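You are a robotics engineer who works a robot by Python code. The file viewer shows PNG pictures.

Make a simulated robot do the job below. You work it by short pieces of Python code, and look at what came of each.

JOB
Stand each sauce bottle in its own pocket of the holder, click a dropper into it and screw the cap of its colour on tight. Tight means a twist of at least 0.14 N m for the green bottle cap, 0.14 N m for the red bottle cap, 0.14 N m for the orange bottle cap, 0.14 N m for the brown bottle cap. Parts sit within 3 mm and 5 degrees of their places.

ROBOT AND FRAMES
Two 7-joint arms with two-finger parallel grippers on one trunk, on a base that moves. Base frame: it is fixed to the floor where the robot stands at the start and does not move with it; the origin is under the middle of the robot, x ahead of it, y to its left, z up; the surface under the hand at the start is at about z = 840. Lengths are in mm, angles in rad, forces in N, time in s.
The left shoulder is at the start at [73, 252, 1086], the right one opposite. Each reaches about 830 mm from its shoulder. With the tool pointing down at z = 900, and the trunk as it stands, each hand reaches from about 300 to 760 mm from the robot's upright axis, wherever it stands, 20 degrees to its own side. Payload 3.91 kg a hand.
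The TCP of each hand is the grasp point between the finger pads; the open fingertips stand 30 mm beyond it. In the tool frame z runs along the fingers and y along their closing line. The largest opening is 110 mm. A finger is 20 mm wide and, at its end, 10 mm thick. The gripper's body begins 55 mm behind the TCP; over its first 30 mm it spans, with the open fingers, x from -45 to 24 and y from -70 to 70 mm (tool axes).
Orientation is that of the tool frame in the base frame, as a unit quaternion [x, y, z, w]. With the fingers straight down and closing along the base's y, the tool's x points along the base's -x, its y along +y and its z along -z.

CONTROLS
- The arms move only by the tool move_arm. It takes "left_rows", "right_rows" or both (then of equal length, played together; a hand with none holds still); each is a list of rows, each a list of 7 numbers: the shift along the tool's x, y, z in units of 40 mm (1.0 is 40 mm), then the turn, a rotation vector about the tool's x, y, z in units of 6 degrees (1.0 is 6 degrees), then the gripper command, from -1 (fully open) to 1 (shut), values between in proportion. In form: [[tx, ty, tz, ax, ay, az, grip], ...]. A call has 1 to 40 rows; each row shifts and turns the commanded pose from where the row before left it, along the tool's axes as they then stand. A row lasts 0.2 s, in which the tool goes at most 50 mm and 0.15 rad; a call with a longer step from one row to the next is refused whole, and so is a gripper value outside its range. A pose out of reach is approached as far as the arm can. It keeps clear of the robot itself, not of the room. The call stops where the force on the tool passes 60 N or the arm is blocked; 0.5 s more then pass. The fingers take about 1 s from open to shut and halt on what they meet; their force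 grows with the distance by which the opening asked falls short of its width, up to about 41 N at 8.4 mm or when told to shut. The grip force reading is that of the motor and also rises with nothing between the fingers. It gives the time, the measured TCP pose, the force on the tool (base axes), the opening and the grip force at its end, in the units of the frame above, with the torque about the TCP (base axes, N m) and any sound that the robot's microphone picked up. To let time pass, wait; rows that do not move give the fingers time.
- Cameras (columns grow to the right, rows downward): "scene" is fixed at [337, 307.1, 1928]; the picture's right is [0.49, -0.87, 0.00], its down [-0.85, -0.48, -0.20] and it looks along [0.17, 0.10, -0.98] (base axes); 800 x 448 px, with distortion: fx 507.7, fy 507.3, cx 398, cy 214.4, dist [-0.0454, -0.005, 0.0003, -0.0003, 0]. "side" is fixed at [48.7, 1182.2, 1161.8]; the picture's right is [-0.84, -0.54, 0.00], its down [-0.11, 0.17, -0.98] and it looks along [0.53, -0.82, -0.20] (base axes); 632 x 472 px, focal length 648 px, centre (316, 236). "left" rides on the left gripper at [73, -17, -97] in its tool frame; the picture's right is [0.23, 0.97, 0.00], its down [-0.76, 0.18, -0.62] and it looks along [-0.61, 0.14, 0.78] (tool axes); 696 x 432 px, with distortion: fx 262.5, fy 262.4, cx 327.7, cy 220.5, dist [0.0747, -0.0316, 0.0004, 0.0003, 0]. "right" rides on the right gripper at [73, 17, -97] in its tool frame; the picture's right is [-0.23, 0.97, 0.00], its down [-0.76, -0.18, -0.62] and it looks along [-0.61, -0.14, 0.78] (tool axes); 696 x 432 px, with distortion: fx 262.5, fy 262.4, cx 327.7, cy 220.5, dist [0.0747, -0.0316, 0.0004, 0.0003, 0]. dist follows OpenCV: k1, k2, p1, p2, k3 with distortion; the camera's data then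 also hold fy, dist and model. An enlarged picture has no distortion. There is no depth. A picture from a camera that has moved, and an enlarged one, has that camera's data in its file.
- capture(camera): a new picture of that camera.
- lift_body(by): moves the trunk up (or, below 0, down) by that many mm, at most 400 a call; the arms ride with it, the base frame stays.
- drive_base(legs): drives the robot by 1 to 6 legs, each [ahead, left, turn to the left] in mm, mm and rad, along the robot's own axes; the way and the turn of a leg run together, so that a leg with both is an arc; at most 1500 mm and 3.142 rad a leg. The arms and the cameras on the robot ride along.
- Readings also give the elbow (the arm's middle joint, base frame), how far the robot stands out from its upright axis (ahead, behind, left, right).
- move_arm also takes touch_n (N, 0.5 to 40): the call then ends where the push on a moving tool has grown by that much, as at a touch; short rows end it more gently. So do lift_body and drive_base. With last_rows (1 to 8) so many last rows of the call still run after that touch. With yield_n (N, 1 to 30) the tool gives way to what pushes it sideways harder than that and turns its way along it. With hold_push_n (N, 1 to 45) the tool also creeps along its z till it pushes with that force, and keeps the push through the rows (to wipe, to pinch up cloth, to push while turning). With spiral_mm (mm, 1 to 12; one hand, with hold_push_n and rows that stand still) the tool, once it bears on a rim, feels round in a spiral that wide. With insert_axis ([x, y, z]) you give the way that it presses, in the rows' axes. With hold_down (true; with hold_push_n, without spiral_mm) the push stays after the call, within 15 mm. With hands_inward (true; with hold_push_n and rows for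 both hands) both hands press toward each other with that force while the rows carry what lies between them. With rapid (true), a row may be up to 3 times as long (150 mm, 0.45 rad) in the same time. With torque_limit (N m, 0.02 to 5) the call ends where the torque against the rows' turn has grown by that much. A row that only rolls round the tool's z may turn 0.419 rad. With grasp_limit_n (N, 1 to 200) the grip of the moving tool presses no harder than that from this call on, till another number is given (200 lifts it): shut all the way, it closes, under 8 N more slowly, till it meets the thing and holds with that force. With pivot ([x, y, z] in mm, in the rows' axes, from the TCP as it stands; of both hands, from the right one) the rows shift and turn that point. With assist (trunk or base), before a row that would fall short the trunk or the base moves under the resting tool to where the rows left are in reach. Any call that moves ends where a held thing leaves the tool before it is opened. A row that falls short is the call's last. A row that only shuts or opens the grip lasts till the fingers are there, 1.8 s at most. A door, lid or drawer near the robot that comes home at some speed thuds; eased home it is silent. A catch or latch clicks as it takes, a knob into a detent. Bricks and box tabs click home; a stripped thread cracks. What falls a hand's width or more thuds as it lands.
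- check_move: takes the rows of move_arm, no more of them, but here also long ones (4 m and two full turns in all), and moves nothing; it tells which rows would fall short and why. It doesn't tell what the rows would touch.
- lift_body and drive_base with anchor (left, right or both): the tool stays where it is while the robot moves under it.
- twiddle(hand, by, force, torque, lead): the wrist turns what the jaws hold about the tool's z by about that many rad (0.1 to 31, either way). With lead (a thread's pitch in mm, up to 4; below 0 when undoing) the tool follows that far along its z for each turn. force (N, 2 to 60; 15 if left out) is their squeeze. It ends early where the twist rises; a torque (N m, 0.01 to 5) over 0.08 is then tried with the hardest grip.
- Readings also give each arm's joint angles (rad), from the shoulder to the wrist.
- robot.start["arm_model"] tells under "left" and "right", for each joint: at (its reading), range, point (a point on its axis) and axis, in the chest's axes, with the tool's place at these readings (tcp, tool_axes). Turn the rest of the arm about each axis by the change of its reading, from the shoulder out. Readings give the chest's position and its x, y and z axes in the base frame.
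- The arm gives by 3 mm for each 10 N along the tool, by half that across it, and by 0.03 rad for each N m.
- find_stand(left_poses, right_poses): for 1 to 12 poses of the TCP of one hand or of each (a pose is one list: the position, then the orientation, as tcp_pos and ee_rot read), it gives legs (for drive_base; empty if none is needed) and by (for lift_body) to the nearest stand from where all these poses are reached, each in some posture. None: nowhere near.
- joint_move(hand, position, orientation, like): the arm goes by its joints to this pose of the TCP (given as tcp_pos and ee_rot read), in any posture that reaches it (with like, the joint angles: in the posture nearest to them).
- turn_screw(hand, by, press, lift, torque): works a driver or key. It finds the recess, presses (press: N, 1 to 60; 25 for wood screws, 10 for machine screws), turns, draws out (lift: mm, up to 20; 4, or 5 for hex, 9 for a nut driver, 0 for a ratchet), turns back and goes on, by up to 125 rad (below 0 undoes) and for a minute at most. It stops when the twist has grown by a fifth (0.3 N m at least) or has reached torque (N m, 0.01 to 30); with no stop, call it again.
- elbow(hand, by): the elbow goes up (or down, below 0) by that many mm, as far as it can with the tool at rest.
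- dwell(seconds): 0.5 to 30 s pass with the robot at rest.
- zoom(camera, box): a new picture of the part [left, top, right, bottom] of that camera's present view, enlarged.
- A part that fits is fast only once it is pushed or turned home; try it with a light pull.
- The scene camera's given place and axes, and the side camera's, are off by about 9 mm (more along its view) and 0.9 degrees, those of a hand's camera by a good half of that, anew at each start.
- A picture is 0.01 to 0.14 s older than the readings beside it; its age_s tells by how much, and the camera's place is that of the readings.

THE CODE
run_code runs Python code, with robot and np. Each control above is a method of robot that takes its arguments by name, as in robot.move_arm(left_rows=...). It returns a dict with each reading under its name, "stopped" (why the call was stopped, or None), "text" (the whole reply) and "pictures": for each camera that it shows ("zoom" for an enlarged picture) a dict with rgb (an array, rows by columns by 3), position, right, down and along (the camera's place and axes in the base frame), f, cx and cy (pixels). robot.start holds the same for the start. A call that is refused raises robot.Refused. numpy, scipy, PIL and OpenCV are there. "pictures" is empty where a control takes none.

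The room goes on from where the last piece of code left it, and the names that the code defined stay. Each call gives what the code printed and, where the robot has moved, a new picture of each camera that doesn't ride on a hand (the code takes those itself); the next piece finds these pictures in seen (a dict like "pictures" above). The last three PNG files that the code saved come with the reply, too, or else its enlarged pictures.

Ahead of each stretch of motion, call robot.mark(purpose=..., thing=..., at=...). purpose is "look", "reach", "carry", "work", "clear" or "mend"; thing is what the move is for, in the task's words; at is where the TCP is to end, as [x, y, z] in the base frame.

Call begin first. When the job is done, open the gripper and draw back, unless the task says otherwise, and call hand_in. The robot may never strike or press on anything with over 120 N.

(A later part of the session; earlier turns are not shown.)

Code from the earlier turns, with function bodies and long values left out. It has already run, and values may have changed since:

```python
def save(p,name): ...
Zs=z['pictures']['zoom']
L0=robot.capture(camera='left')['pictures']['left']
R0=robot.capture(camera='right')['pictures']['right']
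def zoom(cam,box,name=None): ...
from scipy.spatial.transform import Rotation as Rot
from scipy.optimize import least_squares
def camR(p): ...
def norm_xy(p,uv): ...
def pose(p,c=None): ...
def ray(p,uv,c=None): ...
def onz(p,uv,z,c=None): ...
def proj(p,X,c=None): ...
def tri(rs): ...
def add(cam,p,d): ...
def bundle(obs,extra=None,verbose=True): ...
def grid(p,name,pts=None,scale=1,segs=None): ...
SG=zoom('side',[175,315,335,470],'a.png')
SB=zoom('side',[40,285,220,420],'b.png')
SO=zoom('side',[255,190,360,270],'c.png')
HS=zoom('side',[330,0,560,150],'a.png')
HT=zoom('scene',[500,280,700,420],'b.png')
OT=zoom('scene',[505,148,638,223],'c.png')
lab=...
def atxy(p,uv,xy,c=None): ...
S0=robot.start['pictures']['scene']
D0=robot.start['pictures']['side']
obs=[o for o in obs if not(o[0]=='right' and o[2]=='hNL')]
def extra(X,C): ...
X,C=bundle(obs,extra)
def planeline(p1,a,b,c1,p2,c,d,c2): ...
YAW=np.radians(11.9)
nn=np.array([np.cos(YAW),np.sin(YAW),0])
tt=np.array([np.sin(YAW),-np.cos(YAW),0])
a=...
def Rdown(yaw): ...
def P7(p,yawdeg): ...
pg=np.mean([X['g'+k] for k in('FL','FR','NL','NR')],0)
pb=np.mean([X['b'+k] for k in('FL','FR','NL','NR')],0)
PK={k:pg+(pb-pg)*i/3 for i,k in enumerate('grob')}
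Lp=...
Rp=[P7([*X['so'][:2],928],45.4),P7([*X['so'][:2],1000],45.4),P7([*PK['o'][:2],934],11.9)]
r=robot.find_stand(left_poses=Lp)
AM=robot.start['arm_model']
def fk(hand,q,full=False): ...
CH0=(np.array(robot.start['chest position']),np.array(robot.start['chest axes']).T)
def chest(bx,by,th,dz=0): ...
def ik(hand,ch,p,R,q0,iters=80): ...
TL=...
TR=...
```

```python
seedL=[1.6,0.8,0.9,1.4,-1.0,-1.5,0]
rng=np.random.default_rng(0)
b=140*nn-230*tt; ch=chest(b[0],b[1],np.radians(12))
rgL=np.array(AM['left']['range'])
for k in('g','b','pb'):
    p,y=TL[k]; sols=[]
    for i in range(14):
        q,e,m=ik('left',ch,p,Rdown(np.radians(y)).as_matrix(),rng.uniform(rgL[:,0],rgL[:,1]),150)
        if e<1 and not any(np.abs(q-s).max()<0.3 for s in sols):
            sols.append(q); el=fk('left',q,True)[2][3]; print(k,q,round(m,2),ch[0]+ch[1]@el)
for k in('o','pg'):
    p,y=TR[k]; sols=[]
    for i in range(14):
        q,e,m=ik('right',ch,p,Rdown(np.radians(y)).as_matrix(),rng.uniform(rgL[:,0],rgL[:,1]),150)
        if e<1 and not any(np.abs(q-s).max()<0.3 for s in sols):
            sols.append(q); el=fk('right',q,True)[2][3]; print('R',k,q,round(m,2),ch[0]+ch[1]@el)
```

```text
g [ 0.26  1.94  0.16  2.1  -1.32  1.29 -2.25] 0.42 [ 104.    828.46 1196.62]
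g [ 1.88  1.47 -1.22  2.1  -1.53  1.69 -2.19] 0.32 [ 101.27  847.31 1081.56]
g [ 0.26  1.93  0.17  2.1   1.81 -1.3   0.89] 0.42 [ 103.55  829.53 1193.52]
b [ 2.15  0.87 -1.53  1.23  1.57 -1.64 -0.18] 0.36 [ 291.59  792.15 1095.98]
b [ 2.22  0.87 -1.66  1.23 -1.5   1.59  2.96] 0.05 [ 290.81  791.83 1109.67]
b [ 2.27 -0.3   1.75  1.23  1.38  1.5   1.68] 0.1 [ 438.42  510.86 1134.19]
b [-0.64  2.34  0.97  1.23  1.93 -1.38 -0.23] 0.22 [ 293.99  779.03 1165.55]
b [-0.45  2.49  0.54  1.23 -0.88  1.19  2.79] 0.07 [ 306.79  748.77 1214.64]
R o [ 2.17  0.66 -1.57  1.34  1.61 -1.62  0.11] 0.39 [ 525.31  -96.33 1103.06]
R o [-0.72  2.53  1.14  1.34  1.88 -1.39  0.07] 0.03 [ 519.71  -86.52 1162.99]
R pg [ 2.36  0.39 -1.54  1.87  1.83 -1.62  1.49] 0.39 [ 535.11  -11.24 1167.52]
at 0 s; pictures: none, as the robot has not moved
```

```python
BZ=zoom('scene',[290,310,540,448],'a.png')
BS=zoom('side',[430,0,632,472],'b.png')
def ik(hand,ch,p,R,q0,w=0.02):
    rg=np.array(AM[hand]['range']); mid=rg.mean(1); hw=(rg[:,1]-rg[:,0])/2
    pc=ch[1].T@(np.array(p)-ch[0]); Rc=ch[1].T@R
    def f(q):
        P,T=fk(hand,q); return np.concatenate([(P-pc)/300,Rot.from_matrix(T@Rc.T).as_rotvec(),w*((q-mid)/hw)**3])
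    def J(q):
        P,T,pts,axs=fk(hand,q,True); return np.vstack([np.cross(axs,P-pts).T/300,axs.T,np.diag(3*w*((q-mid)/hw)**2/hw)])
    s=least_squares(f,np.clip(q0,rg[:,0]+1e-3,rg[:,1]-1e-3),J,bounds=(rg[:,0],rg[:,1]),max_nfev=60)
    q=s.x; err=300*np.linalg.norm(s.fun[:6])
    return q,err,np.minimum(q-rg[:,0],rg[:,1]-q).min()
seed=[2.15,0.5,-1.53,1.3,1.57,-1.64,0.3]
import time;t0=time.time()
for (n_,t_,th) in[(180,-200,12),(180,-150,0),(220,-150,0),(220,-200,0),(180,-200,-12),(220,-200,-12),(180,-250,-20)]:
    b=n_*nn+t_*tt; ch=chest(b[0],b[1],np.radians(th)); print('stand',n_,t_,th,b)
    for h,T in(('left',TL),('right',TR)):
        print(' ',h,' '.join(f"{k}:{e:.0f}/{m:.2f}" for k,(p,y) in T.items() for q,e,m in [ik(h,ch,p,Rdown(np.radians(y)).as_matrix(),seed)]))
print(time.time()-t0)
```

```text
stand 180 -200 12 [134.89 232.82   0.  ]
  left g:0/0.35 r:0/0.36 b:0/0.37 b+:0/0.20 pg:0/0.51 pb:16/0.00 pb+:21/0.00 d1:0/0.52
  right o:0/0.42 o+:0/0.33 po:0/0.29 pg:0/0.43 cg:0/0.50
stand 180 -150 0 [145.2  183.89   0.  ]
  left g:0/0.39 r:0/0.56 b:0/0.32 b+:0/0.07 pg:0/0.29 pb:0/0.37 pb+:0/0.33 d1:0/0.41
  right o:0/0.44 o+:0/0.35 po:0/0.50 pg:0/0.32 cg:0/0.52
stand 220 -150 0 [184.34 192.14   0.  ]
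  left g:0/0.30 r:0/0.42 b:0/0.33 b+:0/0.03 pg:0/0.18 pb:0/0.35 pb+:0/0.34 d1:0/0.27
  right o:0/0.46 o+:0/0.37 po:0/0.41 pg:0/0.33 cg:0/0.53
stand 220 -200 0 [174.03 241.07   0.  ]
  left g:0/0.16 r:0/0.33 b:0/0.32 b+:0/0.05 pg:0/0.30 pb:0/0.20 pb+:0/0.18 d1:0/0.36
  right o:0/0.45 o+:0/0.36 po:0/0.35 pg:0/0.45 cg:0/0.53
stand 180 -200 -12 [134.89 232.82   0.  ]
  left g:0/0.12 r:0/0.37 b:0/0.64 b+:0/0.49 pg:0/0.21 pb:0/0.49 pb+:0/0.32 d1:0/0.29
  right o:0/0.34 o+:0/0.31 po:0/0.49 pg:0/0.22 cg:0/0.43
stand 220 -200 -12 [174.03 241.07   0.  ]
  left g:1/0.00 r:0/0.24 b:0/0.56 b+:0/0.47 pg:0/0.11 pb:0/0.46 pb+:0/0.34 d1:0/0.16
  right o:0/0.44 o+:0/0.35 po:0/0.50 pg:0/0.26 cg:0/0.49
stand 180 -250 -20 [124.58 281.74   0.  ]
  left g:5/0.00 r:0/0.24 b:0/0.51 b+:0/0.43 pg:0/0.21 pb:0/0.48 pb+:0/0.31 d1:0/0.25
  right o:3/0.04 o+:8/0.01 po:0/0.49 pg:0/0.20 cg:0/0.35
2.36317777633667
at 0 s; pictures: a.png, b.png
```

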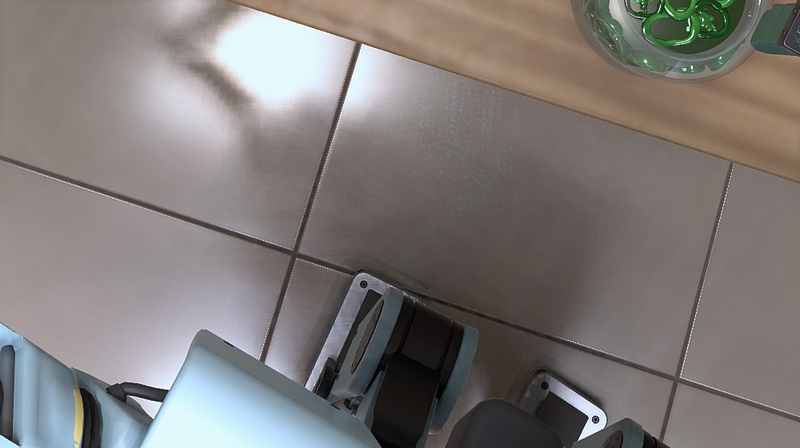

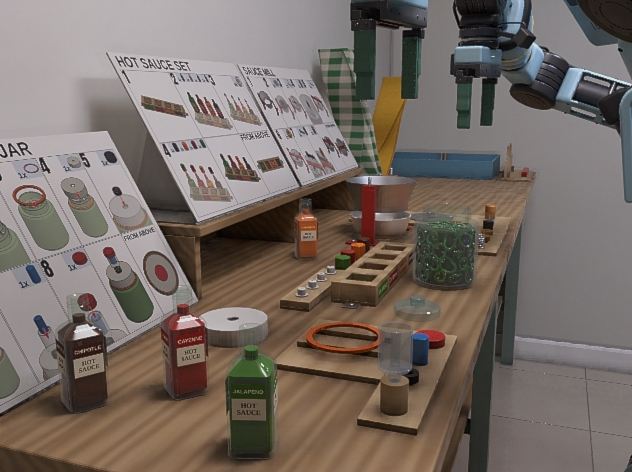

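```python
print('housing low',atxy(HS,(543,134),(356.4,76.2),C['side']),'top',atxy(HS,(530,76),(356.4,76.2),C['side']),'tip',atxy(HS,(367,353),(428.3,118),C['side']),'body',atxy(HS,(400,212),(404,118),C['side']))
for uv in[(227,345),(262,392),(310,372),(283,302)]: print('housing top view',onz(HT,uv,1245,C['scene'])-[428.3,58.5,1132.5])
TL={'g':([*X['sg'][:2],928],30.5),'g+':([*X['sg'][:2],1020],30.5),'r':([*X['sr'][:2],928],-28),'b':([*X['sb'][:2],928],-19.5),'b+':([*X['sb'][:2],1010],-19.5),'pg':([*PK['g'][:2],934],12),'pg+':([*PK['g'][:2],1020],12),'pb':([*PK['b'][:2],934],12),'pb+':([*PK['b'][:2],1060],12),'d1':([*X['d1'][:2],892],12)}
TR={'o':([*X['so'][:2],928],45),'o+':([*X['so'][:2],1020],45),'po':([*PK['o'][:2],934],12),'pg':([*PK['g'][:2],1020],12),'pb':([*PK['b'][:2],1020],12),'cg':([*X['cg'][:2],890],100),'cb':([*X['cb'][:2],890],100)}
for (bx,by,th) in[(140,200,0),(140,200,-5),(120,200,-5),(130,220,-5),(120,190,-8),(150,210,-3)]:
    ch=chest(bx,by,np.radians(th)); print('stand',bx,by,th)
    for h,T in(('left',TL),('right',TR)):
        print(' ',h,' '.join(f"{k}:{e:.0f}/{m:.2f}" for k,(p,y) in T.items() for q,e,m in [ik(h,ch,p,Rdown(np.radians(y)).as_matrix(),seed)]))
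```

```text
housing low [ 343.11   72.72 1235.22] top [ 352.26   75.08 1268.34] tip [ 428.59  118.1  1106.96] body [ 411.47  120.53 1190.36]
housing top view [-87.72  38.   112.5 ]
housing top view [-97.38  17.27 112.5 ]
housing top view [-80.58   3.3  112.5 ]
housing top view [-60.87  25.04 112.5 ]
stand 140 200 0
  left g:0/0.34 g+:0/0.38 r:0/0.53 b:0/0.32 b+:0/0.12 pg:0/0.33 pg+:0/0.38 pb:0/0.32 pb+:0/0.30 d1:0/0.44
  right o:0/0.44 o+:0/0.32 po:0/0.49 pg:0/0.36 pb:0/0.36 cg:0/0.52 cb:0/0.49
stand 140 200 -5
  left g:0/0.30 g+:0/0.27 r:0/0.49 b:0/0.65 b+:0/0.08 pg:0/0.25 pg+:0/0.33 pb:0/0.43 pb+:0/0.34 d1:0/0.36
  right o:0/0.43 o+:0/0.31 po:0/0.50 pg:0/0.26 pb:0/0.37 cg:0/0.51 cb:0/0.50
stand 120 200 -5
  left g:0/0.35 g+:0/0.32 r:0/0.55 b:0/0.32 b+:0/0.09 pg:0/0.32 pg+:0/0.36 pb:0/0.43 pb+:0/0.33 d1:0/0.43
  right o:0/0.41 o+:0/0.29 po:0/0.49 pg:0/0.26 pb:0/0.37 cg:0/0.49 cb:0/0.50
stand 130 220 -5
  left g:0/0.28 g+:0/0.30 r:0/0.47 b:0/0.33 b+:0/0.09 pg:0/0.32 pg+:0/0.37 pb:0/0.37 pb+:0/0.33 d1:0/0.41
  right o:0/0.42 o+:0/0.31 po:0/0.49 pg:0/0.32 pb:0/0.36 cg:0/0.51 cb:0/0.49
stand 120 190 -8
  left g:0/0.28 g+:0/0.25 r:0/0.55 b:0/0.64 b+:0/0.08 pg:0/0.25 pg+:0/0.33 pb:0/0.49 pb+:0/0.33 d1:0/0.37
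  right o:0/0.30 o+:0/0.24 po:0/0.49 pg:0/0.16 pb:0/0.38 cg:0/0.38 cb:0/0.50
stand 150 210 -3
  left g:0/0.28 g+:0/0.29 r:0/0.45 b:0/0.33 b+:0/0.09 pg:0/0.27 pg+:0/0.34 pb:0/0.36 pb+:0/0.34 d1:0/0.36
  right o:0/0.44 o+:0/0.33 po:0/0.50 pg:0/0.33 pb:0/0.36 cg:0/0.52 cb:0/0.50
at 0 s; pictures: none, as the robot has not moved
```

```python
robot.mark(purpose='reach',thing='orange sauce bottle',at=[563,258,1132])
r=robot.drive_base(legs=[[135,200,0]]); print(r['text']); ST=r
```

```text
time_s: 2.7
left_tcp_pos: [541.8, 657.1, 1182.5]
left_ee_rot: [0.003, 1.0, 0.0, 0.0]
left_contact_force: [-0.1, 1.0, 0.6]
left_torque: [0.01, 0.0, 0.0]
left_opening: 110.1
left_finger_force: 0.1
left_joint angles: [0.4, 2.094, 0.565, 1.627, 2.142, -1.892, 0.34]
left_elbow: [263.1, 730.6, 1259.1]
right_tcp_pos: [563.9, 255.4, 1132.4]
right_ee_rot: [0.004, 1.0, 0.0, 0.0]
right_contact_force: [0.4, -0.4, -1.4]
right_torque: [0.01, 0.0, 0.0]
right_opening: 109.9
right_finger_force: 0.0
right_joint angles: [2.377, -0.026, -1.152, 1.403, 1.792, -2.011, 1.539]
right_elbow: [524.2, -20.2, 1185.7]
trunk travel left (down, up): [-350.0, 164.0]
robot x, y, heading: [134.4, 199.1, -0.009]
stands out: [481.0, 306.0, 607.0, 314.0]
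chest position: [192.2, 199.9, 1096.0]
chest axes: [[0.8593, -0.0055, -0.5114], [0.0063, 1.0, -0.0003], [0.5113, -0.003, 0.8594]]
at 3 s; pictures: scene, side
```

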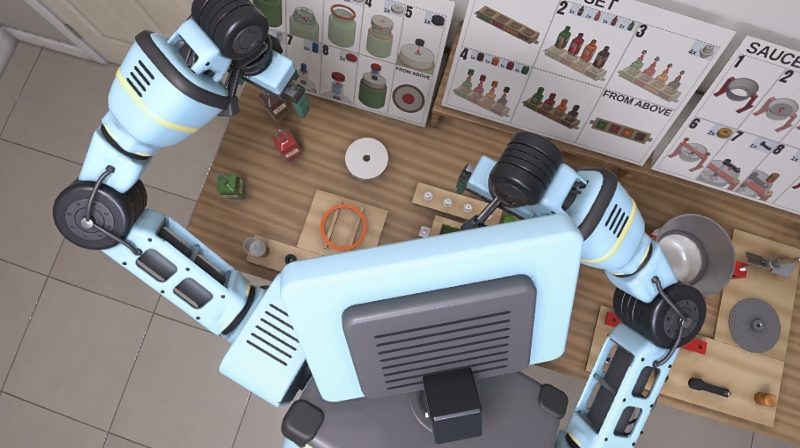

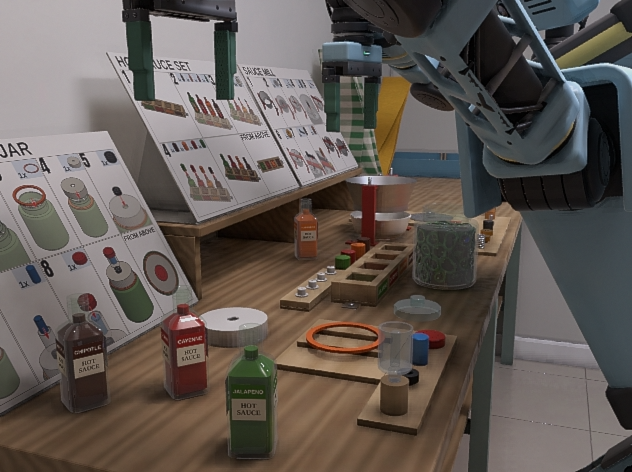

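```python
def cap(cam,name=None):
    p=robot.capture(camera=cam)['pictures'][cam]
    if name: save(p,name)
    return p
R1=cap('right','a.png'); L1=cap('left','b.png')
```

```text
at 3 s; pictures: a.png, b.png
```

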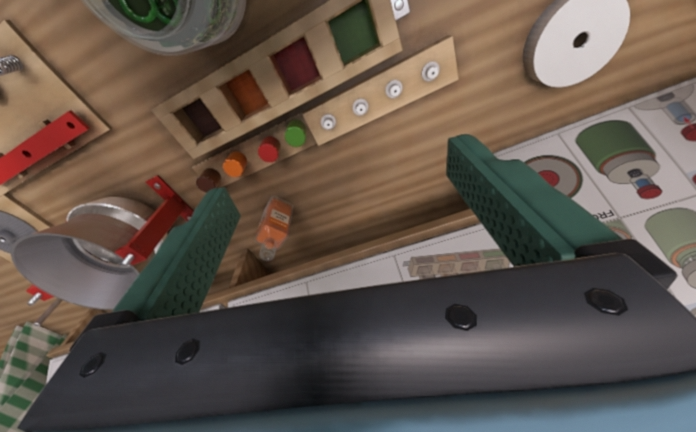

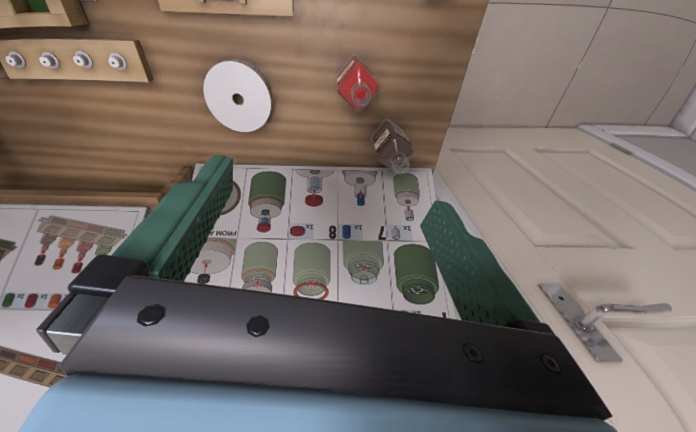

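```python
ZR2=zoom('right',[150,0,470,200]); ZR3=zoom('right',[215,185,345,270]); ZL3=zoom('left',[200,40,440,190]); ZL4=zoom('left',[0,0,180,110])
def show(p,cam,name,scale=1):
    ks=[k for k in X]; uv=proj(p,np.array([X[k] for k in ks]),C[cam]); h,w=p['rgb'].shape[:2]
    ok=[(k,q) for k,q in zip(ks,uv) if 0<q[0]<w and 0<q[1]<h]; print(name,[(k,tuple(np.round(q,1).tolist())) for k,q in ok])
    grid(p,name,[q for k,q in ok],scale)
show(ZR2,'right','a.png',2); show(ZR3,'right','b.png'); show(ZL3,'left','c.png')
```

```text
a.png [('bFL', (161.7, 278.4)), ('bFR', (105.4, 308.0)), ('bNL', (112.0, 207.9)), ('bNR', (53.9, 241.7)), ('cb', (120.3, 394.7)), ('cg', (316.4, 288.8)), ('co', (180.1, 358.7)), ('cr', (256.7, 325.0)), ('d1', (615.3, 157.0)), ('d2', (534.9, 193.5)), ('d3', (461.1, 231.8)), ('d4', (389.6, 263.8)), ('gFL', (503.3, 96.5)), ('gFR', (423.8, 138.9)), ('gNR', (388.3, 43.9)), ('hFL', (550.2, 108.1)), ('hFR', (96.1, 339.8)), ('hNR', (9.1, 236.8)), ('tab', (541.0, 13.2))]
b.png [('so', (295.4, 301.3))]
c.png [('lid', (109.5, 173.3)), ('sb', (576.8, 347.1)), ('sr', (462.6, 152.2))]
at 3 s; pictures: a.png, b.png, c.png
```

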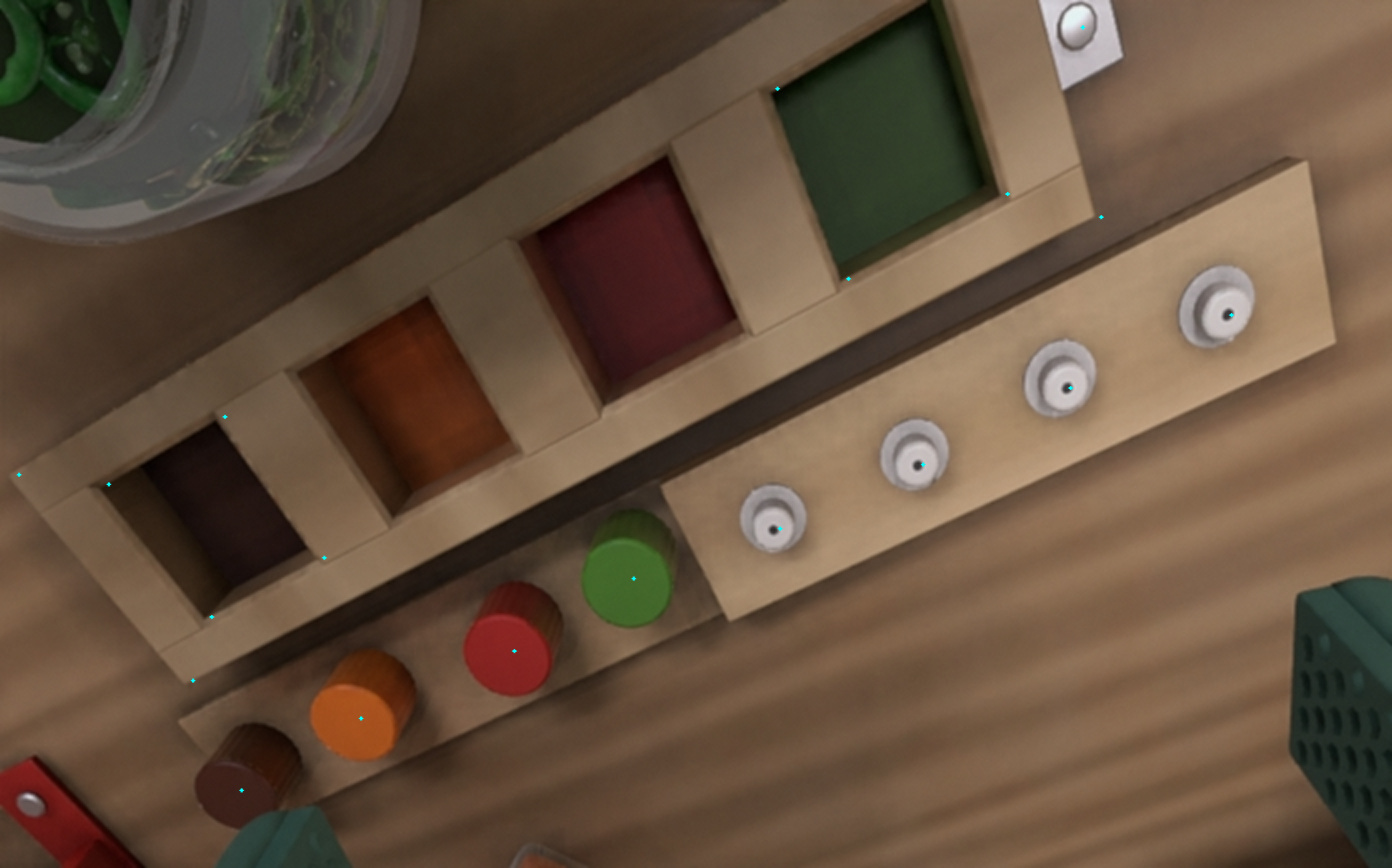

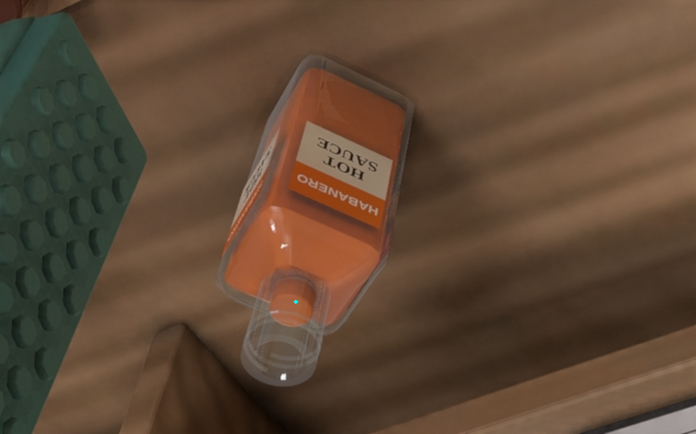

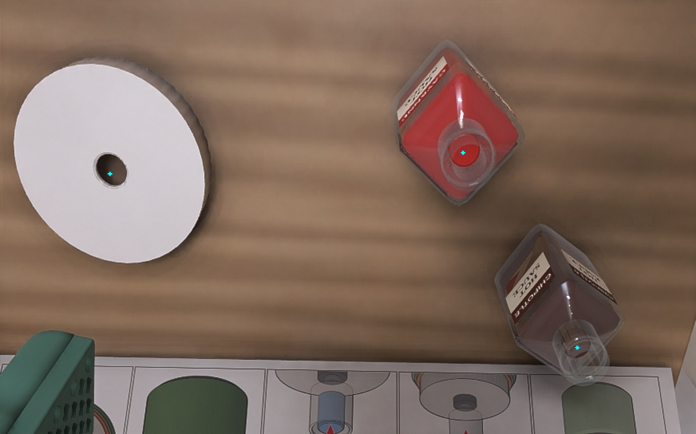

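```python
def sc(d,s): return {k:((np.array(v)+.5)/s-.5) for k,v in d.items()}
add('right',ZR2,sc(dict(d1=(1227,314),d2=(1066,387),d3=(917,465),d4=(773,530),cg=(627,585),cr=(508,655),co=(353,722),cb=(235,793),tab=(1076,27),gFL=(1003,198),gFR=(839,284),gNR=(769,88),bFL=(313,557),bFR=(202,620),bNL=(217,416),bNR=(98,486),hFL=(1094,217),hFR=(186,682),hNR=(11,474)),2))
add('right',ZR3,dict(so=(291,308))); add('left',ZL3,dict(lid=(111,170),sr=(465,154),sb=(579,350)))
add('right',R1,dict(lid=(581.5,40))); add('left',L1,dict(d1=(117,62),d2=(79,61),d3=(44,61.5),d4=(10,61.5)))
obs=[o for o in obs if not(o[1] is L1 )]
X,C=bundle(obs,extra)
def upd():
    global PK
    pg=np.mean([X['g'+k] for k in('FL','FR','NL','NR')],0); pb=np.mean([X['b'+k] for k in('FL','FR','NL','NR')],0)
    PK={k:pg+(pb-pg)*i/3 for i,k in enumerate('grob')}; print(PK, np.degrees(np.arctan2((pb-pg)[0],-(pb-pg)[1])))
upd()
def gv(w): return float(np.clip(1-2*w/110,-1,1))
GR={'left':-1.0,'right':-1.0}
def cur(h): return np.array(ST[h+'_tcp_pos'],float),Rot.from_quat(ST[h+'_ee_rot'])
def yawof(R): 
    x=-R.as_matrix()[:,0]; return np.degrees(np.arctan2(x[1],x[0]))
def tilt(R): return np.degrees(R.as_matrix()[:2,2])
from scipy.ndimage import gaussian_filter1d
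def plan(h,wps,v=40,w=0.13,blend=18,start=None,n=None):
    """wps: list of (pos,yaw_deg,grip). Rounded polyline, eased; returns poses"""
    p0,R0=start or cur(h); y0=yawof(R0)
    y0+=360*round((wps[0][1]-y0)/360) if abs(wps[0][1]-y0)>270 else 0
    E=(R0*Rdown(np.radians(y0)).inv()).as_rotvec()
    K=np.array([[*p0,y0,GR[h]]]+[[*p,y,g] for p,y,g in wps],float)
    d=np.maximum(np.maximum(np.linalg.norm(np.diff(K[:,:3],axis=0),axis=1),np.abs(np.radians(np.diff(K[:,3])))*v/w),1e-3)
    s=np.concatenate([[0],np.cumsum(d)]); m=max(int(s[-1]*2),8); ss=np.linspace(0,s[-1],m)
    D=np.stack([np.interp(ss,s,K[:,i]) for i in range(5)],1)
    if len(wps)>1 and blend:
        pad=m-1; Dp=np.concatenate([2*D[0]-D[pad:0:-1],D,2*D[-1]-D[-2::-1]])
        D=gaussian_filter1d(Dp,blend/(ss[1]-ss[0]),axis=0)[pad:pad+m]
    N=n or max(2,int(np.ceil(s[-1]/v*1.25))+1)
    u=np.linspace(0,1,1001); vel=np.minimum(1,np.minimum(u,1-u)/0.2+0.15); cs=np.concatenate([[0],np.cumsum((vel[1:]+vel[:-1])/2)]); cs/=cs[-1]
    fr=np.interp(np.arange(1,N+1)/N,u,cs)
    Q=np.stack([np.interp(fr*s[-1],ss,D[:,i]) for i in range(5)],1); Q[-1]=K[-1]
    return [(q[:3],Rot.from_rotvec(E*(1-f))*Rdown(np.radians(q[3])),float(np.clip(q[4],-1,1))) for q,f in zip(Q,fr)]
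def torows(h,poses,start=None):
    p,R=start or cur(h); rows=[]
    for q,S,g in poses:
        rows.append([*map(float,R.inv().apply(q-p)/40),*map(float,np.degrees((R.inv()*S).as_rotvec())/6),g]); p,R=q,S
    return rows
def rep(h,r=None):
    r=r or ST; R=Rot.from_quat(r[h+'_ee_rot'])
    print(h,'t',r['time_s'],'pos',r[h+'_tcp_pos'],'yaw %.1f'%yawof(R),'tilt',tilt(R),'F',r[h+'_contact_force'],'T',r[h+'_torque'],'open',r[h+'_opening'],'gf',r[h+'_finger_force'],'q',r[h+'_joint angles'],'stopped',r['stopped'])
    ex=[l for l in r['text'].split('\n') if not l.startswith(('time_s','left_','right_','trunk travel','robot x','stands out','chest '))]
    if ex: print('   ',ex)
def mv(h,rows,**kw):
    global ST
    ST=robot.move_arm(**{h+'_rows':rows},**kw); GR[h]=rows[-1][6]; rep(h); return ST
def go(h,wps,v=40,w=0.13,blend=18,**kw): return mv(h,torows(h,plan(h,wps,v,w,blend)),**kw)
def chk(h,wps,**k): print(robot.check_move(**{h+'_rows':torows(h,plan(h,wps,**k))})['text'])
def mark(p,t,at): robot.mark(purpose=p,thing=t,at=[round(float(a),1) for a in at])
o=X['so']; W=[([o[0]-30,o[1]+22,1060],40,gv(62)),([o[0],o[1],1008],45.4,gv(58))]
chk('right',W+[([o[0],o[1],928],45.4,gv(58))])
```

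```text
scene [-1.45  4.58 -0.5 ] [ 0.13 -0.29  0.35]
side [-5.81 -3.59 -1.1 ] [-0.59  0.65  0.17]
left [-1.84 -0.05 -3.79] [0.14 0.27 0.07]
right [ 1.92 -0.88  4.88] [-0.19  0.21  0.29]
bFL [584.7  113.04 879.57] [('scene', 0.5), ('left', 1.8), ('right', 0.5), ('right', 1.4)]
bFR [593.73  70.57 879.57] [('scene', 0.6), ('left', 1.5), ('right', 0.2), ('right', 0.7)]
bNL [542.04 104.98 879.63] [('scene', 1.0), ('left', 0.4), ('right', 0.5), ('right', 0.8)]
bNR [550.74  62.7  879.56] [('scene', 1.1), ('left', 1.2), ('right', 0.9), ('right', 0.5)]
cb [652.26  47.81 878.91] [('scene', 1.8), ('left', 1.1), ('right', 1.0), ('side', 0.4), ('right', 0.1)]
cg [613.57 201.2  878.92] [('scene', 1.5), ('left', 0.8), ('right', 0.2), ('side', 1.0), ('right', 1.8)]
co [636.89  99.7  879.01] [('scene', 1.4), ('left', 2.1), ('right', 0.6), ('side', 0.5), ('right', 0.7)]
cr [626.89 157.4  878.97] [('scene', 0.5), ('left', 2.3), ('right', 2.8), ('side', 0.7), ('right', 0.6)]
d1 [584.24 380.04 872.2 ] [('scene', 0.0), ('left', 1.6), ('right', 1.0), ('side', 0.9), ('right', 0.5)]
d2 [592.33 336.17 872.2 ] [('scene', 0.5), ('right', 0.6), ('side', 0.4), ('right', 0.5)]
d3 [603.03 292.52 872.19] [('scene', 0.6), ('side', 0.3), ('right', 0.3)]
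d4 [611.33 247.46 872.28] [('scene', 0.7), ('left', 0.5), ('side', 0.6), ('right', 0.4)]
gFL [541.63 322.88 879.58] [('scene', 2.0), ('left', 1.2), ('right', 0.4), ('right', 1.3)]
gFR [550.52 279.89 879.61] [('scene', 1.2), ('left', 1.3), ('right', 1.9), ('right', 1.4)]
gNL [498.68 313.82 879.58] [('scene', 0.5), ('left', 0.4), ('right', 0.6)]
gNR [506.87 271.46 879.6 ] [('scene', 0.7), ('left', 0.7), ('right', 0.6), ('right', 0.1)]
hFL [551.74 345.25 879.65] [('scene', 1.4), ('left', 1.5), ('right', 2.9), ('side', 0.9), ('right', 0.4)]
hFR [611.33  53.96 879.71] [('scene', 0.6), ('left', 1.7), ('right', 0.2), ('side', 3.4), ('right', 0.4)]
hNL [482.37 330.47 879.63] [('left', 1.5), ('side', 1.5)]
hNR [542.04  39.79 879.59] [('left', 0.8), ('right', 0.7), ('right', 0.8)]
lid [592.04 537.28 868.55] [('scene', 1.5), ('side', 1.2), ('left', 0.9), ('left', 2.0), ('right', 0.5)]
sb [600.86 774.87 942.5 ] [('scene', 1.2), ('side', 0.3), ('left', 1.1)]
sg [394.09 751.62 942.51] [('scene', 0.5), ('side', 0.3), ('left', 0.6)]
so [740.   125.69 942.55] [('scene', 0.4), ('side', 0.4), ('right', 0.4)]
sr [529.97 696.12 942.51] [('scene', 1.9), ('side', 1.2), ('left', 0.4)]
tab [514.02 349.4  850.47] [('scene', 0.8), ('left', 0.6), ('side', 0.5), ('right', 0.3)]
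{'g': array([524.42, 297.01, 879.59]), 'r': array([538.88, 227.28, 879.59]), 'o': array([553.34, 157.55, 879.59]), 'b': array([567.8 ,  87.82, 879.58])} 11.715151689901429
every row is in reach
at 3 s; pictures: scene, side
```

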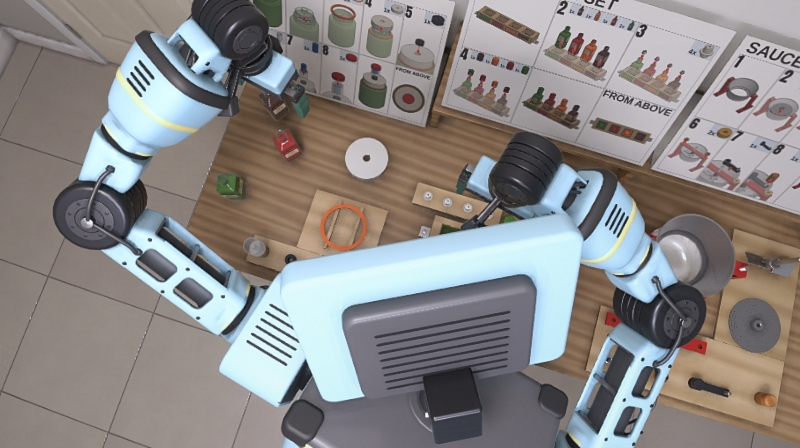

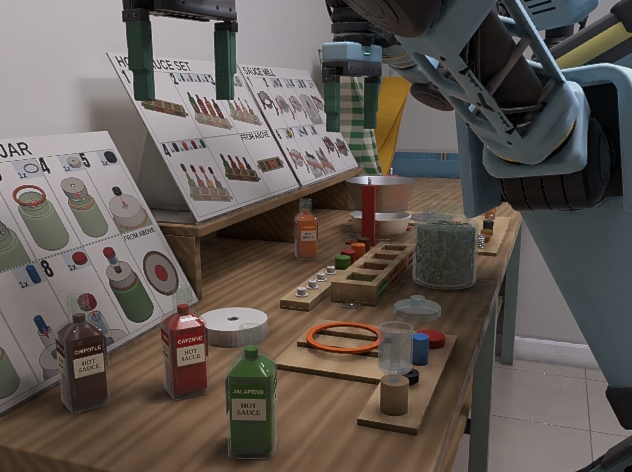

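```python
o=X['so']; W=[([o[0]-25,o[1]+18,1055],41,gv(60)),([o[0],o[1],1000],45.4,gv(58))]
mark('reach','orange sauce bottle',[o[0],o[1],928])
go('right',W)
R2=cap('right','a.png'); S2=zoom('side',[240,110,400,270],'b.png')
ZR4=zoom('right',[230,60,470,260]); show(ZR4,'right','c.png')
```

```text
right t 5.3 pos [741.9, 125.0, 1000.3] yaw 45.3 tilt [-0.41  0.08] F [-0.2, 0.2, 0.1] T [-0.03, 0.01, -0.02] open 57.9 gf 0.0 q [2.281, 0.215, -1.529, 1.122, 1.695, -1.717, 0.122] stopped None
    ["right joints allow a turn about the tool's z of: [2.793, -3.142]"]
c.png [('so', (294.2, 207.7))]
at 5 s; pictures: scene, side, a.png, b.png, c.png
```

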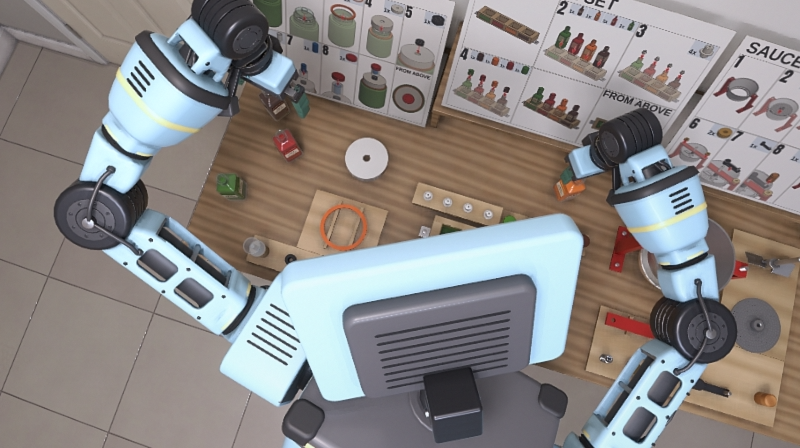

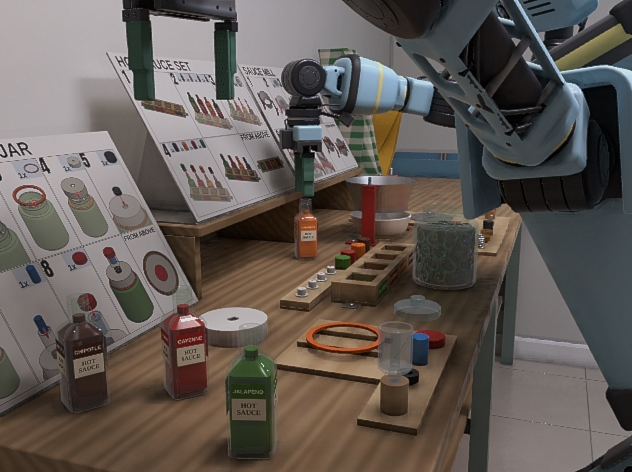

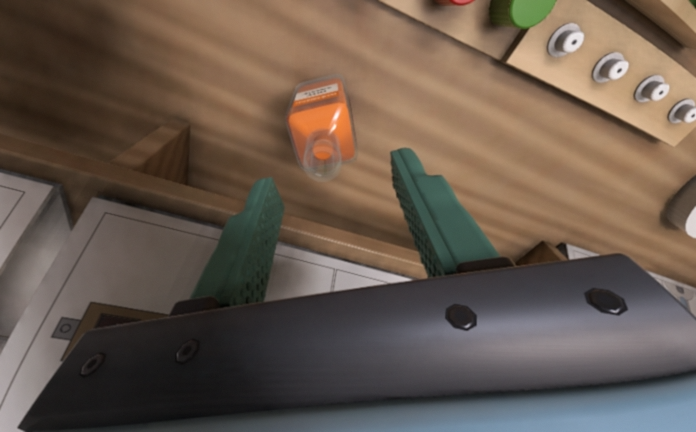

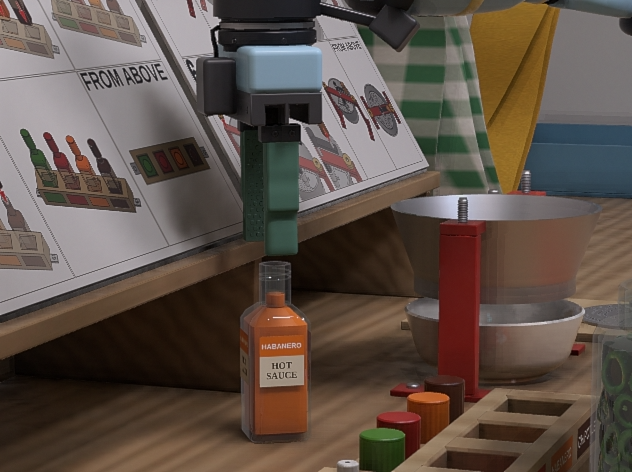

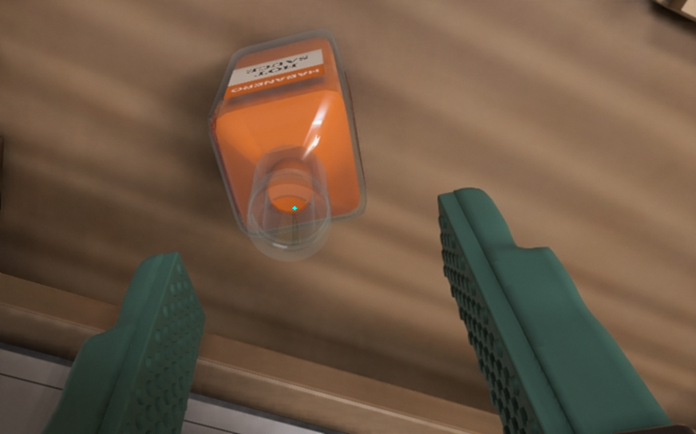

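```python
ZR5=zoom('right',[490,10,696,140]); show(ZR5,'right','a.png',2)
ZR6=zoom('right',[245,125,445,235]); grid(ZR6,'b.png',scale=2)
# nominal mounts
MT={}
for h,p in(('left',L0),('right',R0)):
    tp=np.array(robot.start[h+'_tcp_pos']); TRm=Rot.from_quat(robot.start[h+'_ee_rot']).as_matrix()
    MT[h]=(TRm.T@camR(p),TRm.T@(p['position']-tp)); print(h,MT[h][1],MT[h][0].T)
def toolpose(h,p):
    Rc=camR(p); Rt=Rc@MT[h][0].T; return np.array(p['position'])-Rt@MT[h][1],Rt
def tw(h,p,x): 
    t,R=toolpose(h,p); return t+np.atleast_2d(x)@R.T
print(toolpose('right',ZR6))
for p,w in((ZR6,57.9),(ZR2,110),(ZR3,110)):
    print(proj(p,tw('right',p,[[10,w/2,30],[-10,w/2,30],[10,-w/2,30],[-10,-w/2,30]]),C['right']))
```

```text
a.png [('cg', (128.1, 54.6)), ('d1', (594.6, 371.9)), ('d2', (490.9, 309.5)), ('d3', (365.4, 250.9)), ('d4', (235.1, 173.3))]
left [ 74.42 -16.45 -95.35] [[ 0.23  0.97  0.  ]
 [-0.76  0.18 -0.63]
 [-0.61  0.14  0.78]]
right [ 71.94  17.56 -96.4 ] [[-0.23  0.97  0.  ]
 [-0.76 -0.18 -0.62]
 [-0.61 -0.14  0.78]]
(array([ 741.94,  124.69, 1000.98]), array([[-0.71, -0.71, -0.01],
       [-0.71,  0.71,  0.  ],
       [ 0.  ,  0.  , -1.  ]]))
[[449.71 122.29]
 [465.45 241.17]
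 [ 62.9  205.95]
 [109.22 311.7 ]]
[[607.2  301.41]
 [606.84 380.85]
 [141.29 402.18]
 [177.92 465.77]]
[[1099.31 -221.31]
 [1098.47  -38.55]
 [  27.44   10.52]
 [ 111.71  156.82]]
at 5 s; pictures: a.png, b.png
```

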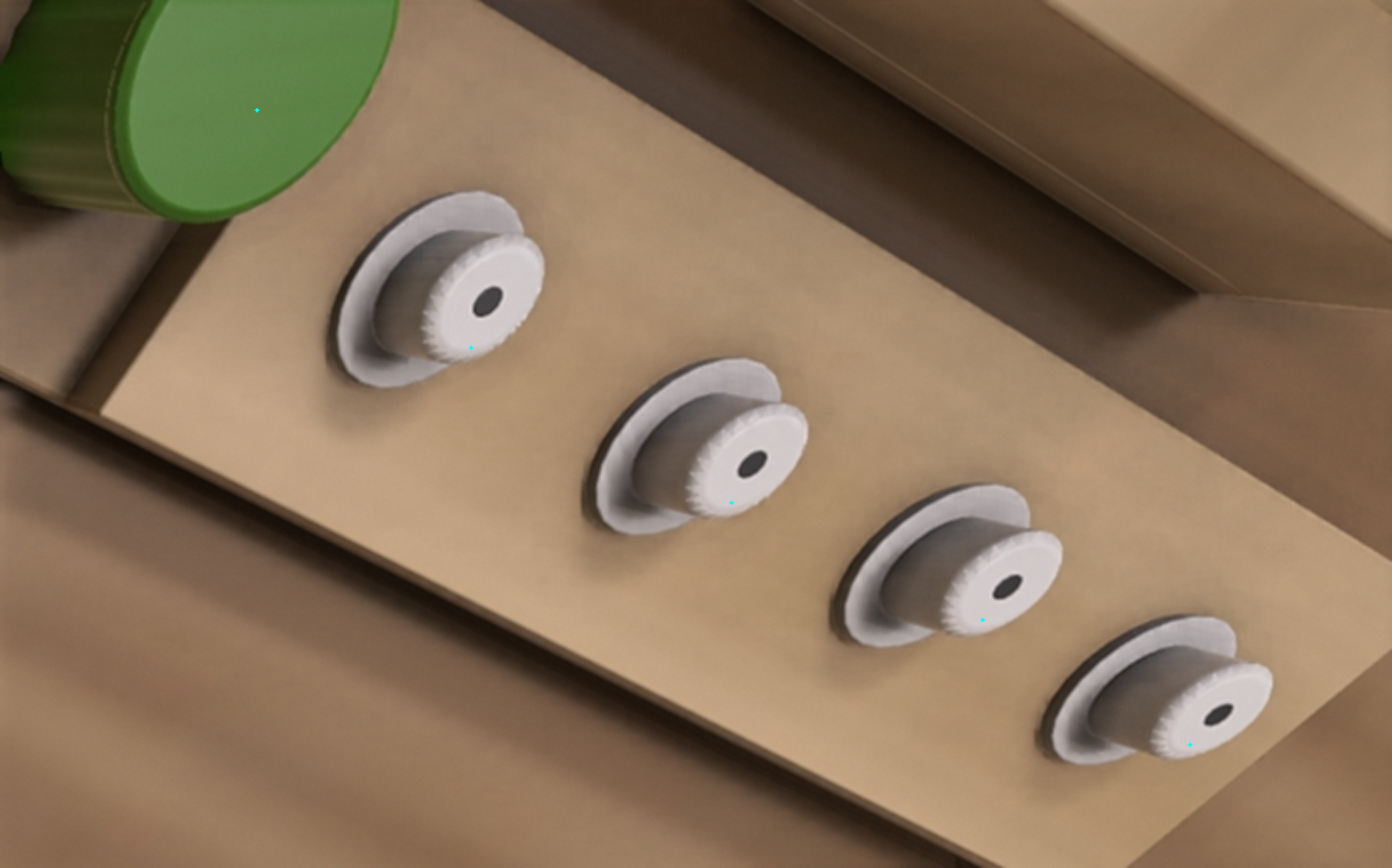

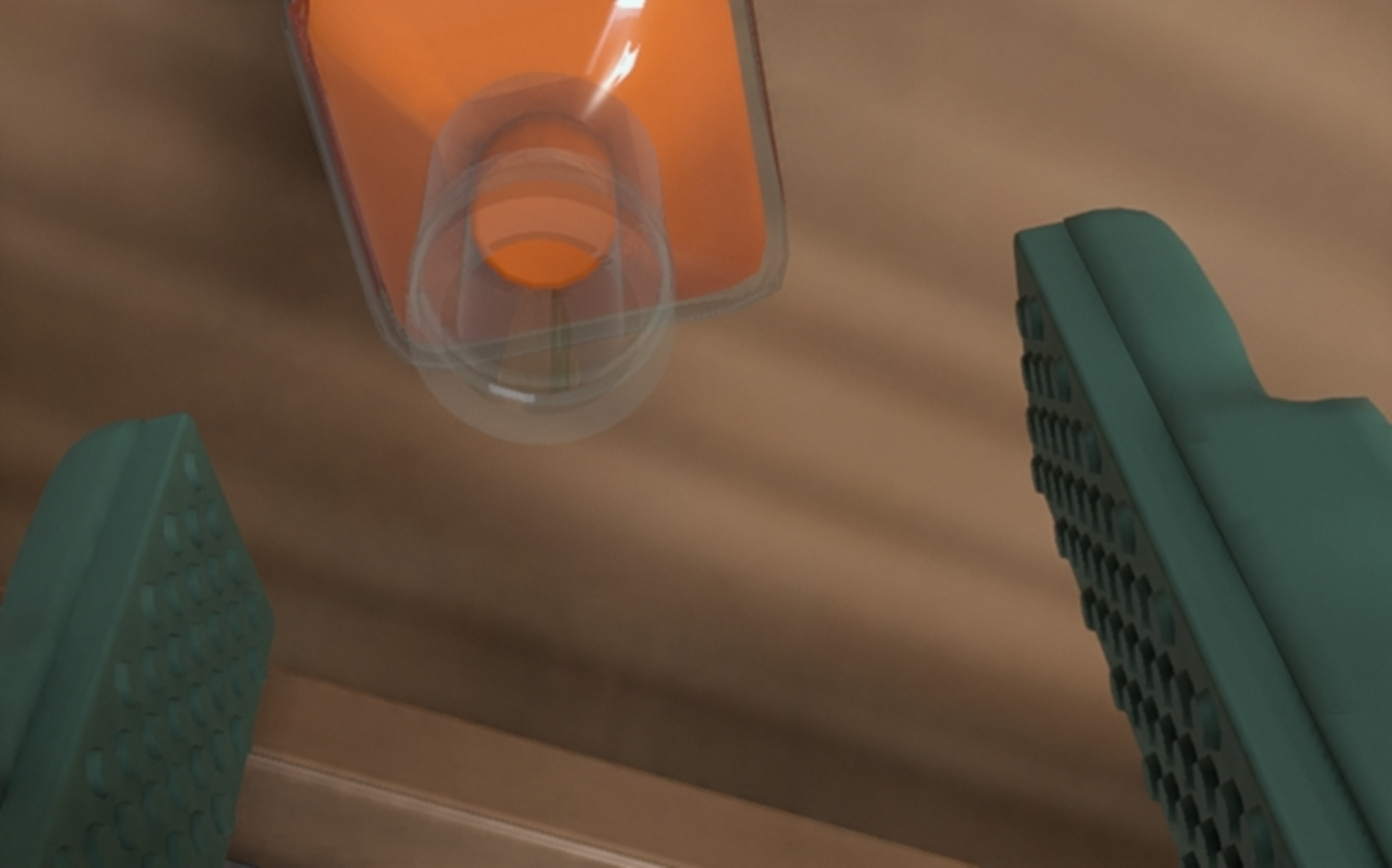

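```python
ZL5=zoom('left',[170,140,270,215],'a.png'); ZL6=zoom('left',[395,190,495,265],'b.png'); show(ZL4,'left','c.png',2)
for p,s in((R0,robot.start),(R2,ST)):
    Rt=Rot.from_quat(s['right_ee_rot']).as_matrix(); print(Rt.T@(p['position']-s['right_tcp_pos']))
r_=robot.capture(camera='right'); print(r_['text'], r_.keys())
for p in(ZL5,ZL6): print(proj(p,tw('left',p,[[10,55,30],[-10,55,30],[10,-55,30],[-10,-55,30]]),C['left']))
```

```text
c.png [('d1', (451.6, 263.2)), ('d2', (324.6, 257.4)), ('d3', (200.2, 259.9)), ('d4', (68.1, 253.9)), ('gFL', (210.1, 74.3)), ('gFR', (70.5, 70.9)), ('hFL', (298.2, 130.8))]
[ 71.94  17.56 -96.4 ]
[ 72.15  17.63 -97.01]
taken dict_keys(['stopped', 'text', 'taken', 'pictures'])
[[1535.94  298.77]
 [1450.72  454.13]
 [ 389.24   59.12]
 [ 389.18  251.03]]
[[ 246.43    9.98]
 [ 161.42  164.95]
 [-897.43 -229.07]
 [-897.49  -37.64]]
at 5 s; pictures: a.png, b.png, c.png
```

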